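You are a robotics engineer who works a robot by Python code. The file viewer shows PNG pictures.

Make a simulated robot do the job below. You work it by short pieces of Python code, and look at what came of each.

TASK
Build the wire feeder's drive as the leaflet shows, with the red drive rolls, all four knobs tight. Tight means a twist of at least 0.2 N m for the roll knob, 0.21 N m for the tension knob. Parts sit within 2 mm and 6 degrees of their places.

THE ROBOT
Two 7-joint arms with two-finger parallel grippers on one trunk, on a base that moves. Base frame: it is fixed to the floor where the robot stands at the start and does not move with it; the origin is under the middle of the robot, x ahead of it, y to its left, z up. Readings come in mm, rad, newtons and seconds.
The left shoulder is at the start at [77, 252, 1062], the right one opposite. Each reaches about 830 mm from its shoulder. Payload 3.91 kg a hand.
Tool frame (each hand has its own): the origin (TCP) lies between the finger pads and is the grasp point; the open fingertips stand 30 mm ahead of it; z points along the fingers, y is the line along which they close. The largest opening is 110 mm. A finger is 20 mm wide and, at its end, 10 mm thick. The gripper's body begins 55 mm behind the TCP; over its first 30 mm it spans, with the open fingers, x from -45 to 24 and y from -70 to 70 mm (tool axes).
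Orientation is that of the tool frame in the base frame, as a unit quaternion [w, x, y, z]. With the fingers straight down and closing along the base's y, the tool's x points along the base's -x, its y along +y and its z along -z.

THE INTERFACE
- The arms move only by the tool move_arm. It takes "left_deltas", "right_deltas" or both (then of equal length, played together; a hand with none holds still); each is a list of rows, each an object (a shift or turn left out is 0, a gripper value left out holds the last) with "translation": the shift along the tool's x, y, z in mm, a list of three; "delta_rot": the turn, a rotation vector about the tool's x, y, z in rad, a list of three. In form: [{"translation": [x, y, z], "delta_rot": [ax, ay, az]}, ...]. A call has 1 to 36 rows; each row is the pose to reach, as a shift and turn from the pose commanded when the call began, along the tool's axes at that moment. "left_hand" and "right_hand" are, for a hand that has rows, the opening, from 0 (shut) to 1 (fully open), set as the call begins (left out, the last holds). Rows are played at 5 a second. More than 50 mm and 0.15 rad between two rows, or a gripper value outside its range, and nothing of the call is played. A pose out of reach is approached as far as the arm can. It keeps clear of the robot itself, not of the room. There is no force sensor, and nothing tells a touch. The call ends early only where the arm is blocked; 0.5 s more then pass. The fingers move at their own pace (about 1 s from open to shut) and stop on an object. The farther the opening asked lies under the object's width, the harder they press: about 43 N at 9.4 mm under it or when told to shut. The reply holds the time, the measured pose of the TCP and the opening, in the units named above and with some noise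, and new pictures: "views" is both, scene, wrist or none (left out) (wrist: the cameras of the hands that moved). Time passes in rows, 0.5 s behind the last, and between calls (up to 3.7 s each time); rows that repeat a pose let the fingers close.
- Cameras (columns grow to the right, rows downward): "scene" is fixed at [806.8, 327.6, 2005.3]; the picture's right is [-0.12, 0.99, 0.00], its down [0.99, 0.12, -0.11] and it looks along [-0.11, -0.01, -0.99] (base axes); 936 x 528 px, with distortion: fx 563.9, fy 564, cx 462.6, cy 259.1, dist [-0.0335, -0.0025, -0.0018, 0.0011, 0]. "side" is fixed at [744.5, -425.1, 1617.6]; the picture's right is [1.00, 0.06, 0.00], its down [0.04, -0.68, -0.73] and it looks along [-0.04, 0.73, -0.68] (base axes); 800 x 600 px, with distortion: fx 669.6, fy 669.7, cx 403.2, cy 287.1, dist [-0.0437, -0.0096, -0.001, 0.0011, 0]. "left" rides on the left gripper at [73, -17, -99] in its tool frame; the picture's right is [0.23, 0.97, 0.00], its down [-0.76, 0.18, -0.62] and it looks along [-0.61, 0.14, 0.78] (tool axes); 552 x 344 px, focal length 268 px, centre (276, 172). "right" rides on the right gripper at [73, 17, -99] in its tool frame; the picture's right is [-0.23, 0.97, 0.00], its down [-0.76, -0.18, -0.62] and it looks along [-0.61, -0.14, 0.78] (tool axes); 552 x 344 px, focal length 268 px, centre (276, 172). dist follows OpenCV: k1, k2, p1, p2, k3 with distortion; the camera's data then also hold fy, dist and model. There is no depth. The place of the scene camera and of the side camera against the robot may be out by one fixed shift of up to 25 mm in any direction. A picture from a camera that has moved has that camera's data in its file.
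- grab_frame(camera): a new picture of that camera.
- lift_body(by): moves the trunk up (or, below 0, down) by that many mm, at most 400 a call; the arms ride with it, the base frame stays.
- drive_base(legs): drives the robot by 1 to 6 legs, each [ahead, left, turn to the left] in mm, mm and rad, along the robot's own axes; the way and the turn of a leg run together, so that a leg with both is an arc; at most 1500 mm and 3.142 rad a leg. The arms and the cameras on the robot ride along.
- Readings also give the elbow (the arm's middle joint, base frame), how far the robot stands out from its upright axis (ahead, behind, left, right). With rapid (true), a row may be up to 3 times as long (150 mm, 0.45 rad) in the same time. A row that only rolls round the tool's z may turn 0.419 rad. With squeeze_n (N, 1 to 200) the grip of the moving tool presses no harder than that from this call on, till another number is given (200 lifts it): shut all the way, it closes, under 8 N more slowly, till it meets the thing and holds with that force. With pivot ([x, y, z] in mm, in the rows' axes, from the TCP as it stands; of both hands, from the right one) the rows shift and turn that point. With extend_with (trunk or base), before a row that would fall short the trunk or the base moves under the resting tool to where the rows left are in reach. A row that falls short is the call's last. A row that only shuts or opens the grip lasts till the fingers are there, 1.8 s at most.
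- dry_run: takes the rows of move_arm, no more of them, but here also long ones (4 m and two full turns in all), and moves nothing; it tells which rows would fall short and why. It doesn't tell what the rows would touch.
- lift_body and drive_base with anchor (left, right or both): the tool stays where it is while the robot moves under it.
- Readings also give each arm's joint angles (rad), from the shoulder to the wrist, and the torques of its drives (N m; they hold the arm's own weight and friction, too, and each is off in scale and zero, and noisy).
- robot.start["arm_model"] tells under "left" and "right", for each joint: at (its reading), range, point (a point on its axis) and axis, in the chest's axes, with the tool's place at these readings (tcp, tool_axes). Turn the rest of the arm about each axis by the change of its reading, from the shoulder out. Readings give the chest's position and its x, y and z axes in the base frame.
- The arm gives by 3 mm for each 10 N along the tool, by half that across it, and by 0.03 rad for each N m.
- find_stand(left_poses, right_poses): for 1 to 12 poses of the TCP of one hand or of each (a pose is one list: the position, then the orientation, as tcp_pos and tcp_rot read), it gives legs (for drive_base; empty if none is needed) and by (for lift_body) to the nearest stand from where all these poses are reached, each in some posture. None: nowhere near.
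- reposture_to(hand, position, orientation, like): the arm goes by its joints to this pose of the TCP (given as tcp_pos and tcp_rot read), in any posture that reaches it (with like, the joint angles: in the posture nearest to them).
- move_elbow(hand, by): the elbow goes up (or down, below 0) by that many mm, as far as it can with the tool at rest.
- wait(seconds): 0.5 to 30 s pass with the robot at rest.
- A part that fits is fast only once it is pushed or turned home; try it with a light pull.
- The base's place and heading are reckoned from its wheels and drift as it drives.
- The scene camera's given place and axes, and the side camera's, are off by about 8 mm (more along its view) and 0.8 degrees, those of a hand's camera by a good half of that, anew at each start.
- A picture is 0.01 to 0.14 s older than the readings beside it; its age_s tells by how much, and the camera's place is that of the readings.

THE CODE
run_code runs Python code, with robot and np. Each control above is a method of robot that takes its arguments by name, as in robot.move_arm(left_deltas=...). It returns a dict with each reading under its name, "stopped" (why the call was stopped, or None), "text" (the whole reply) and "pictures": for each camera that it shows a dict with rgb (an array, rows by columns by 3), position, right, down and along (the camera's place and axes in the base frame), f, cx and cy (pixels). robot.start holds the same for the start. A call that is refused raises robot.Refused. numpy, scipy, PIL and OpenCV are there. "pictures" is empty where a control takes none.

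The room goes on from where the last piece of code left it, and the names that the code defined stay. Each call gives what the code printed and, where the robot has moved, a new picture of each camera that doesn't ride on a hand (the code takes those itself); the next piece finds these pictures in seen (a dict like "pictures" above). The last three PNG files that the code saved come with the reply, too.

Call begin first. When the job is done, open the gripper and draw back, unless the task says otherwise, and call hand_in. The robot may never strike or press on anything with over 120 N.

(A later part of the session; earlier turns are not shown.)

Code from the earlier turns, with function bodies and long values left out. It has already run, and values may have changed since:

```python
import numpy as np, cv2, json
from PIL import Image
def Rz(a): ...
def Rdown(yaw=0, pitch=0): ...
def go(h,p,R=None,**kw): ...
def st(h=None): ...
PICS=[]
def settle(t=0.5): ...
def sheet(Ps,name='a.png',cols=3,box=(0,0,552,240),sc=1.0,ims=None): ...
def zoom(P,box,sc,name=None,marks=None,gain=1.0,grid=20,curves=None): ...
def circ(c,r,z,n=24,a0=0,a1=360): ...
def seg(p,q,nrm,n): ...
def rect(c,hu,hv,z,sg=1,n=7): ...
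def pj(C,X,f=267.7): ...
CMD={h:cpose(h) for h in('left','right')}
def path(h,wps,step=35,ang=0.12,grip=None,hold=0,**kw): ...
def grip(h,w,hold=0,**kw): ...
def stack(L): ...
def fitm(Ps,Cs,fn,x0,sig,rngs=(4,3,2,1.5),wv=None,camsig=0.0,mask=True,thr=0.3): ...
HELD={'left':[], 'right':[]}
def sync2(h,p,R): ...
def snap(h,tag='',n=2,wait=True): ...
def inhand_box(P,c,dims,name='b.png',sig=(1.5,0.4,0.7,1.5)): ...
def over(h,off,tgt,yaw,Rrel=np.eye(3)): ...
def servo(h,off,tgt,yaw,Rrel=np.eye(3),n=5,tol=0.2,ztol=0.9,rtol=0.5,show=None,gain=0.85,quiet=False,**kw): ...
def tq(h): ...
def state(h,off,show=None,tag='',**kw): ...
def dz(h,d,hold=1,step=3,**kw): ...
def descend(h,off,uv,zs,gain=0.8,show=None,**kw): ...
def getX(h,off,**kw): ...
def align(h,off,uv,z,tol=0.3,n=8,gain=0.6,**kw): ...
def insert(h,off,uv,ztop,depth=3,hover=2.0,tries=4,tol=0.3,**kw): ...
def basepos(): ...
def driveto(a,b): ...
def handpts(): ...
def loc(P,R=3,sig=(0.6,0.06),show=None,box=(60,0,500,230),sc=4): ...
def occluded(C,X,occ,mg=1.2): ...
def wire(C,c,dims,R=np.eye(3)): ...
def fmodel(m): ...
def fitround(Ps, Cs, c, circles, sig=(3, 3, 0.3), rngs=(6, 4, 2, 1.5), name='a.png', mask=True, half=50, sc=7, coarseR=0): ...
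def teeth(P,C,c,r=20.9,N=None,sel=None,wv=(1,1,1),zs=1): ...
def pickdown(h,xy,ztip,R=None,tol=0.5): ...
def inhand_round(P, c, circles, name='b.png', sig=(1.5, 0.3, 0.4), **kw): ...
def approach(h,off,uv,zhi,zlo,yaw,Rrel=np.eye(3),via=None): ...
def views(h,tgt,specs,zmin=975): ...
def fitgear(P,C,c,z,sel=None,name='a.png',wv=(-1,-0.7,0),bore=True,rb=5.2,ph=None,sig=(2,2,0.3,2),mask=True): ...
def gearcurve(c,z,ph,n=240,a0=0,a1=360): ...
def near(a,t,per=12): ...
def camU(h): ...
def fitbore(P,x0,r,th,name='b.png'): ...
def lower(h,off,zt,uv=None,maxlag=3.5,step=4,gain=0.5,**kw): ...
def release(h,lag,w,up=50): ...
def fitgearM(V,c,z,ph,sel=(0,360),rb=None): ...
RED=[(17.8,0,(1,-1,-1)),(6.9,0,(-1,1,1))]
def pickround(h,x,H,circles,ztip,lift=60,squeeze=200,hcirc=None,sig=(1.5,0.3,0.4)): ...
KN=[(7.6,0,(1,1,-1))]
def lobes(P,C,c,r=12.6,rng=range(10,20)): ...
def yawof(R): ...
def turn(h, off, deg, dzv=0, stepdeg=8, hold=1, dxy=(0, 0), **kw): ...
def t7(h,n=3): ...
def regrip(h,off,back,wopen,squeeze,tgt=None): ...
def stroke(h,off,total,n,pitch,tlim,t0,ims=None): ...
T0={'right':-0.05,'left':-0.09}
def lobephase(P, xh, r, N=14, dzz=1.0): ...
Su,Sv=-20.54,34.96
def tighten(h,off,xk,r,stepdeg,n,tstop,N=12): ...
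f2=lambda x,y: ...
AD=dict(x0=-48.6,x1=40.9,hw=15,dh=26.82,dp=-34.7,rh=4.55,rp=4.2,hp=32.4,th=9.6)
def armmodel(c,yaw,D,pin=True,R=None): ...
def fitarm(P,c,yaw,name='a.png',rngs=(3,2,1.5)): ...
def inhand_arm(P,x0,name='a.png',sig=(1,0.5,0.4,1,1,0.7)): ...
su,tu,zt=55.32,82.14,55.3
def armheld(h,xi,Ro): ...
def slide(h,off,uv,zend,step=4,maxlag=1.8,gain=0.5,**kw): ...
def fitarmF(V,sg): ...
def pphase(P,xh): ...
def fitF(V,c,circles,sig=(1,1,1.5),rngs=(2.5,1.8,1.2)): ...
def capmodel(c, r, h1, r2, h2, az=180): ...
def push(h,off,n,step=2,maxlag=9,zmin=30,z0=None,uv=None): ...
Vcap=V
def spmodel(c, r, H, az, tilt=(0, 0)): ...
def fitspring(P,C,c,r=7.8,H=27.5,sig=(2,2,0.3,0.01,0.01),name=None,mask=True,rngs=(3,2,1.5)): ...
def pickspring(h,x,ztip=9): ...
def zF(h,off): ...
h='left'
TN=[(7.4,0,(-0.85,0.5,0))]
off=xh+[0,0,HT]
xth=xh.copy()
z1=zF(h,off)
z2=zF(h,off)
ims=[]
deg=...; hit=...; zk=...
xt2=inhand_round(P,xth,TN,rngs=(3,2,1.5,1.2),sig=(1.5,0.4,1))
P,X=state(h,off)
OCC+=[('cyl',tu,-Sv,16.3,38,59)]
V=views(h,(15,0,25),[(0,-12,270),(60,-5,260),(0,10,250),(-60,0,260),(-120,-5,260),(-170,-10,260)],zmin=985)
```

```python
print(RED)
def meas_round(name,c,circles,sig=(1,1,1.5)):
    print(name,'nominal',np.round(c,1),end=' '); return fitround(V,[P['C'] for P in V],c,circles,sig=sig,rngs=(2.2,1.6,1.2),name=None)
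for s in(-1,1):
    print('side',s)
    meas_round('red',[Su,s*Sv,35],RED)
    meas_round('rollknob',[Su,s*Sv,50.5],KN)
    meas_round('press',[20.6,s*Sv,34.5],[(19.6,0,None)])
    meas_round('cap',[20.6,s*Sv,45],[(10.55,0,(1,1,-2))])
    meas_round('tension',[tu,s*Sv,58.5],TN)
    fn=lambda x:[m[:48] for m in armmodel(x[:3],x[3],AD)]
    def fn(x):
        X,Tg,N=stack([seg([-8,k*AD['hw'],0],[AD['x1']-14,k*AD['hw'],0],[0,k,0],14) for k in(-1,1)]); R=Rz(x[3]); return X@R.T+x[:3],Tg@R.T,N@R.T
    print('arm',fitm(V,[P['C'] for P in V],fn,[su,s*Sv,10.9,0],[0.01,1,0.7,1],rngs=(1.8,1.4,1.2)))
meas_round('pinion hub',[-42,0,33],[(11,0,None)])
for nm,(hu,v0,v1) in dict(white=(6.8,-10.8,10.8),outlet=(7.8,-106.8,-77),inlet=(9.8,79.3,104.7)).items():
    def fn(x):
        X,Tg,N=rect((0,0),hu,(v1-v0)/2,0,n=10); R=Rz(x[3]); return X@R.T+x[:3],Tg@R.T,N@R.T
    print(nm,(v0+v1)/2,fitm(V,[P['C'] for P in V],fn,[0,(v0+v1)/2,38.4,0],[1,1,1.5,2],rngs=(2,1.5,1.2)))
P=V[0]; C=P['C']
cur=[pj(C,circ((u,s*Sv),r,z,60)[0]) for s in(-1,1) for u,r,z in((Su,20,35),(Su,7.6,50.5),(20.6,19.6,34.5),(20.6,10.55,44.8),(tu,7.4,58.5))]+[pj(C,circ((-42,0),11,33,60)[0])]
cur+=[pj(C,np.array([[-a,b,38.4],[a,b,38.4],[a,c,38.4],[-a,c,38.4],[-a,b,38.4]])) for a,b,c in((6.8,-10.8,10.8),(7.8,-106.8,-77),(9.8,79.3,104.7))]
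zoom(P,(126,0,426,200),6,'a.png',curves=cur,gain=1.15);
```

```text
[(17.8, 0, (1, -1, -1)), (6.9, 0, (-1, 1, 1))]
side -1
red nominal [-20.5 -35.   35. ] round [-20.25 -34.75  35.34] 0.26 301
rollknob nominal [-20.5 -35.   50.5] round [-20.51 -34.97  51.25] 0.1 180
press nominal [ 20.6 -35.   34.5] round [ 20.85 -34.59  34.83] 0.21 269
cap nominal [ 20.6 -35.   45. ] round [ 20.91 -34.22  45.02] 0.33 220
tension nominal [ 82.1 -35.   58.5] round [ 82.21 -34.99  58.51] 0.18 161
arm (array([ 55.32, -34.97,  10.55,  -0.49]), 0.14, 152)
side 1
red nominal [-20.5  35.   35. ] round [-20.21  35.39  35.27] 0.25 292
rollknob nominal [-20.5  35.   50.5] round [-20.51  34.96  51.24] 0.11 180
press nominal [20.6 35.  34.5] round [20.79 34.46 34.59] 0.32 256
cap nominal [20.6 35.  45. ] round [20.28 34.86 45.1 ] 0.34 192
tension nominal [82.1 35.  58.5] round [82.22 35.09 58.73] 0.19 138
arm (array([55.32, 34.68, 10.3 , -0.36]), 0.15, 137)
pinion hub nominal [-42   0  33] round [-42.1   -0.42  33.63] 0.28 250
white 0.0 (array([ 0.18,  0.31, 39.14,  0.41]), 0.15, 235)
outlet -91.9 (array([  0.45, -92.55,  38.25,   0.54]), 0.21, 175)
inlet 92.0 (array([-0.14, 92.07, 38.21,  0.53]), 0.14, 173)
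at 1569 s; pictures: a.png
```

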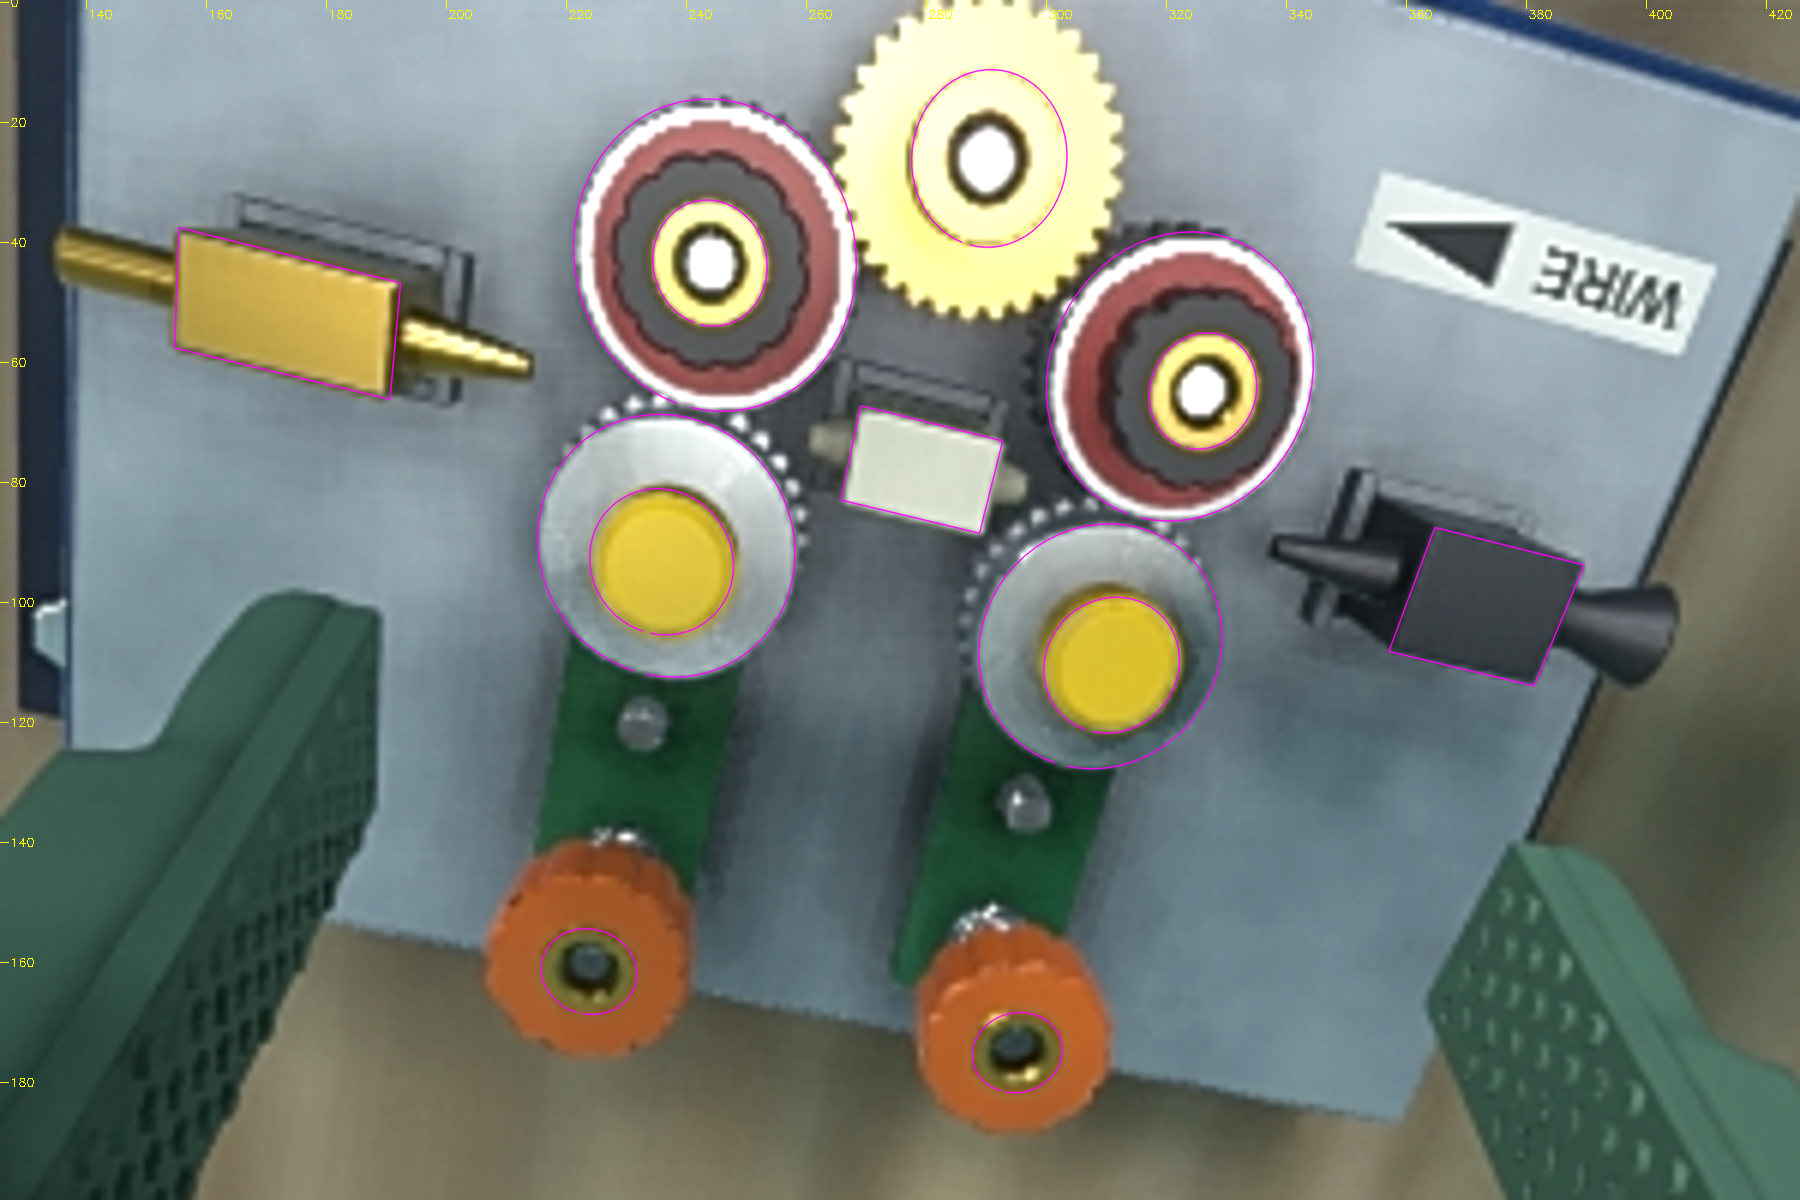

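```python
for s in(-1,1):
    for nm,VV in(('t927',[PICS[i] for i in(556,557,558,559)]),('t1108',Vcap),('now',V)):
        print(s,nm,[tuple(np.round(teeth(P,P['C'],[Su,s*Sv,50.3],12.7,12,wv=(1,1,1)),1)) for P in VV])
p=CMD['left'][0]
path('left',[([p[0],p[1],max(p[2],1050)],None),([760,300,1060],Rdown(-80)),([720,360,1060],Rdown(-10))],step=45,ang=0.149)
grip('right',100); go('right',[660,-380,1060],Rdown(0))
driveto(200,-10); settle(2); st()
S0=robot.start['pictures']['scene']['rgb']; S1=robot.grab_frame(camera='scene')['pictures']['scene']['rgb']
Image.fromarray(np.vstack([zoom(S0,(230,60,860,528),1,grid=50),zoom(S1,(230,60,860,528),1,grid=50)])).resize((1260,1872),Image.BICUBIC).save('a.png')
S=robot.grab_frame(camera='side')['pictures']['side']
Image.fromarray(np.hstack([zoom(S['rgb'],(570,310,700,450),6,grid=0),zoom(S['rgb'],(280,180,440,320),6,grid=0)])).save('b.png')
```

```text
-1 t927 [(np.float64(15.8), np.float64(0.3)), (np.float64(14.2), np.float64(0.2)), (np.float64(29.5), np.float64(0.3)), (np.float64(15.3), np.float64(0.6))]
-1 t1108 [(np.float64(16.3), np.float64(0.1)), (np.float64(14.4), np.float64(0.4)), (np.float64(0.5), np.float64(0.1)), (np.float64(16.4), np.float64(0.7))]
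-1 now [(np.float64(15.1), np.float64(0.2)), (np.float64(0.1), np.float64(0.0)), (np.float64(18.9), np.float64(0.0)), (np.float64(29.1), np.float64(0.0)), (np.float64(15.5), np.float64(0.2)), (np.float64(15.7), np.float64(0.3))]
1 t927 [(np.float64(28.5), np.float64(0.1)), (np.float64(14.4), np.float64(0.3)), (np.float64(11.7), np.float64(0.4)), (np.float64(8.2), np.float64(0.2))]
1 t1108 [(np.float64(14.7), np.float64(0.2)), (np.float64(14.3), np.float64(0.1)), (np.float64(14.7), np.float64(0.2)), (np.float64(14.0), np.float64(0.3))]
1 now [(np.float64(28.9), np.float64(0.1)), (np.float64(14.9), np.float64(0.2)), (np.float64(14.3), np.float64(0.2)), (np.float64(12.7), np.float64(0.1)), (np.float64(12.9), np.float64(0.5)), (np.float64(12.7), np.float64(0.3))]
base [198.63 -13.37] 0.498
left [ 616.51  363.27 1062.  ] ypr [-10.05   0.     0.  ] w 100.2 q [ 2.05  1.25 -1.18  2.02  1.75 -1.92  0.63] elb [ 397.38  548.51 1140.4 ]
right [ 556.82 -380.49 1061.8 ] ypr [-0.22 -0.11 -0.03] w 99.8 q [ 2.21  1.39 -1.32  2.22 -1.29  1.87 -2.26] elb [ 347.91 -582.08 1154.5 ]
base [198.63 -13.37] 0.498 chest [ 246.57   -9.93 1140.2 ]
at 1580 s; pictures: scene, side, a.png, b.png
```

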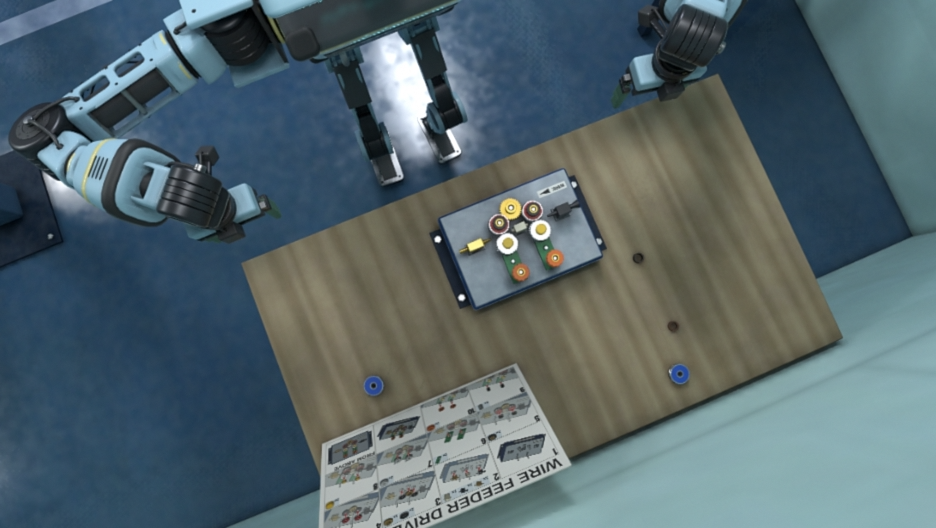

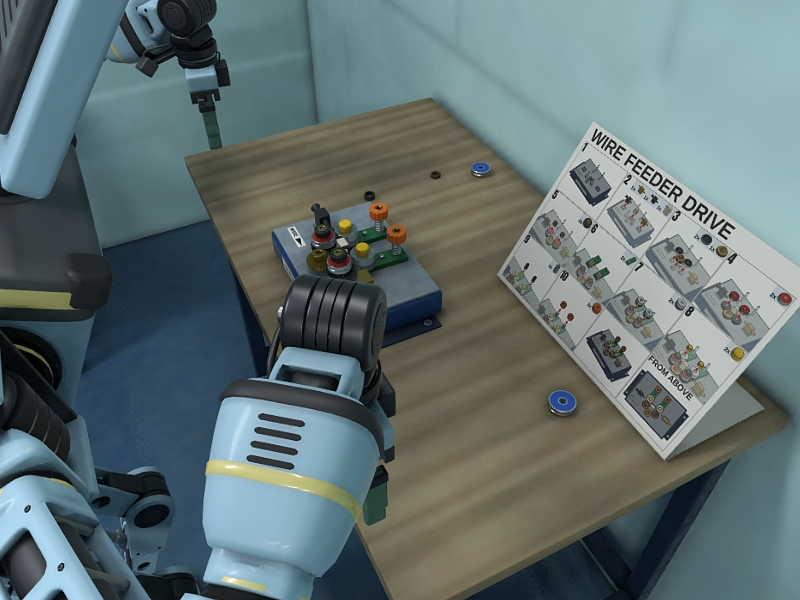

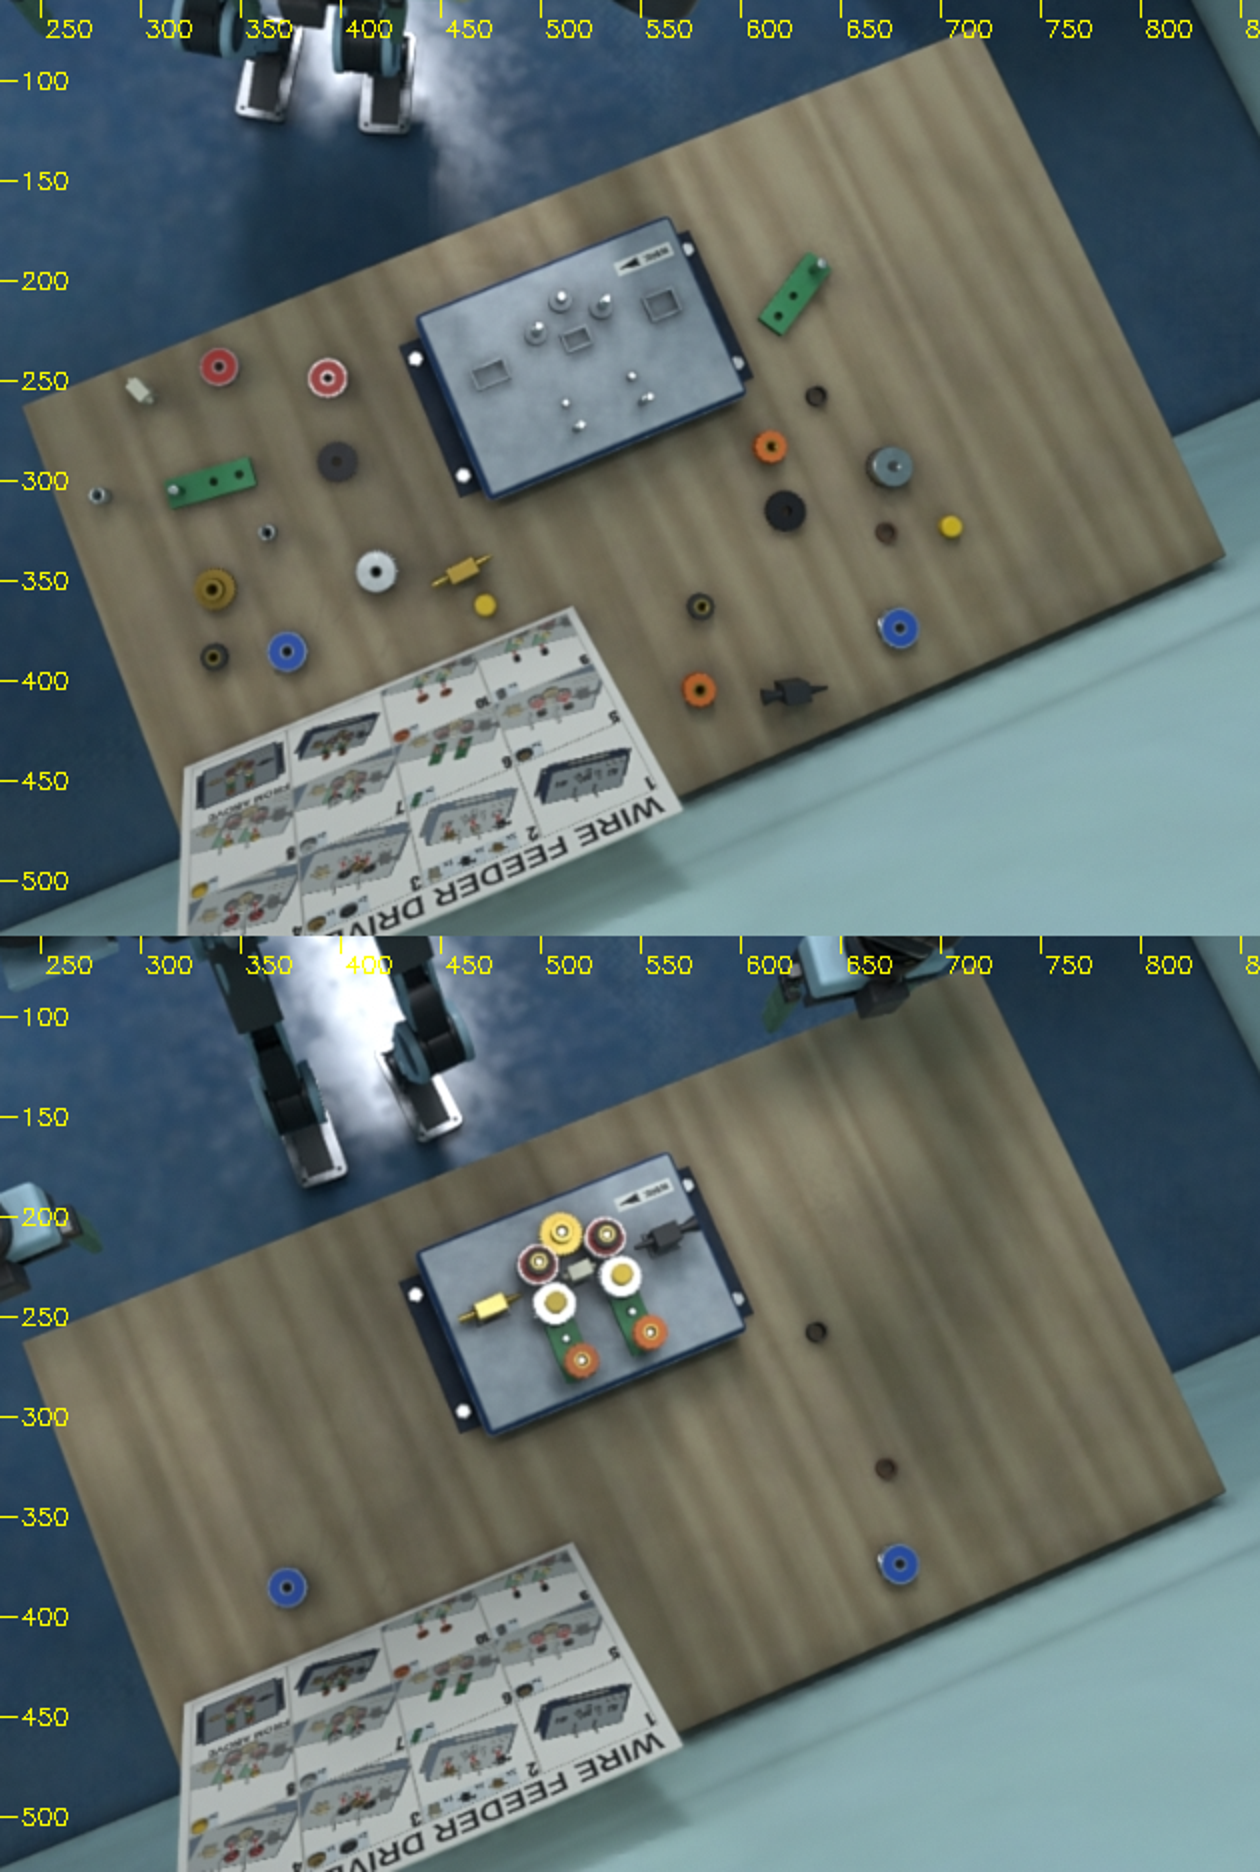

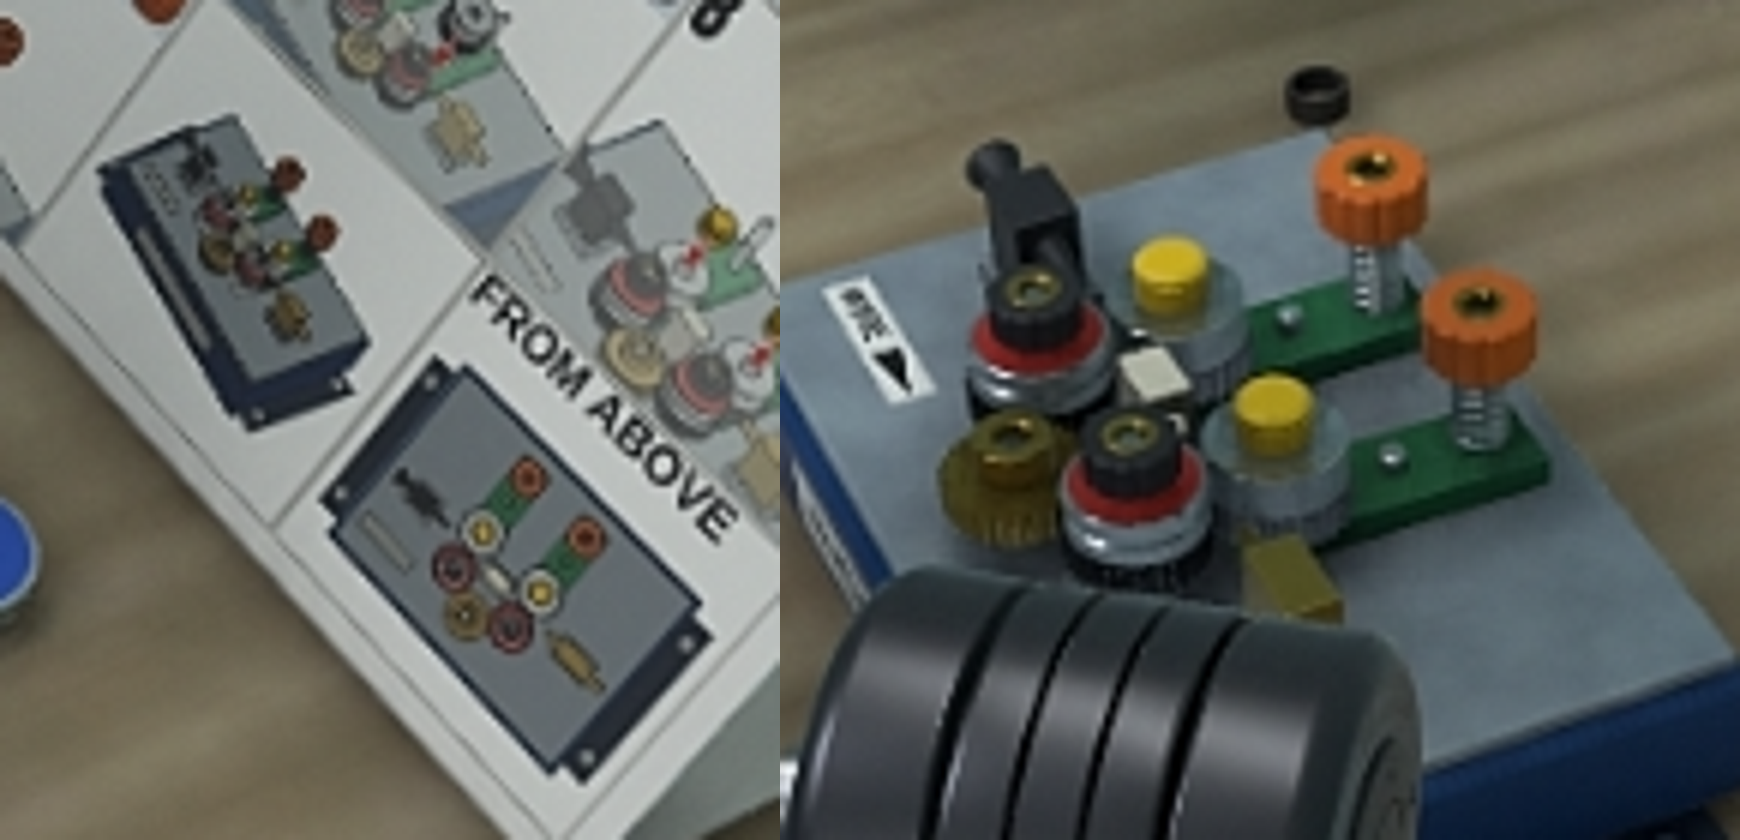

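Request:
hand_in()

```text
Handed in.
```

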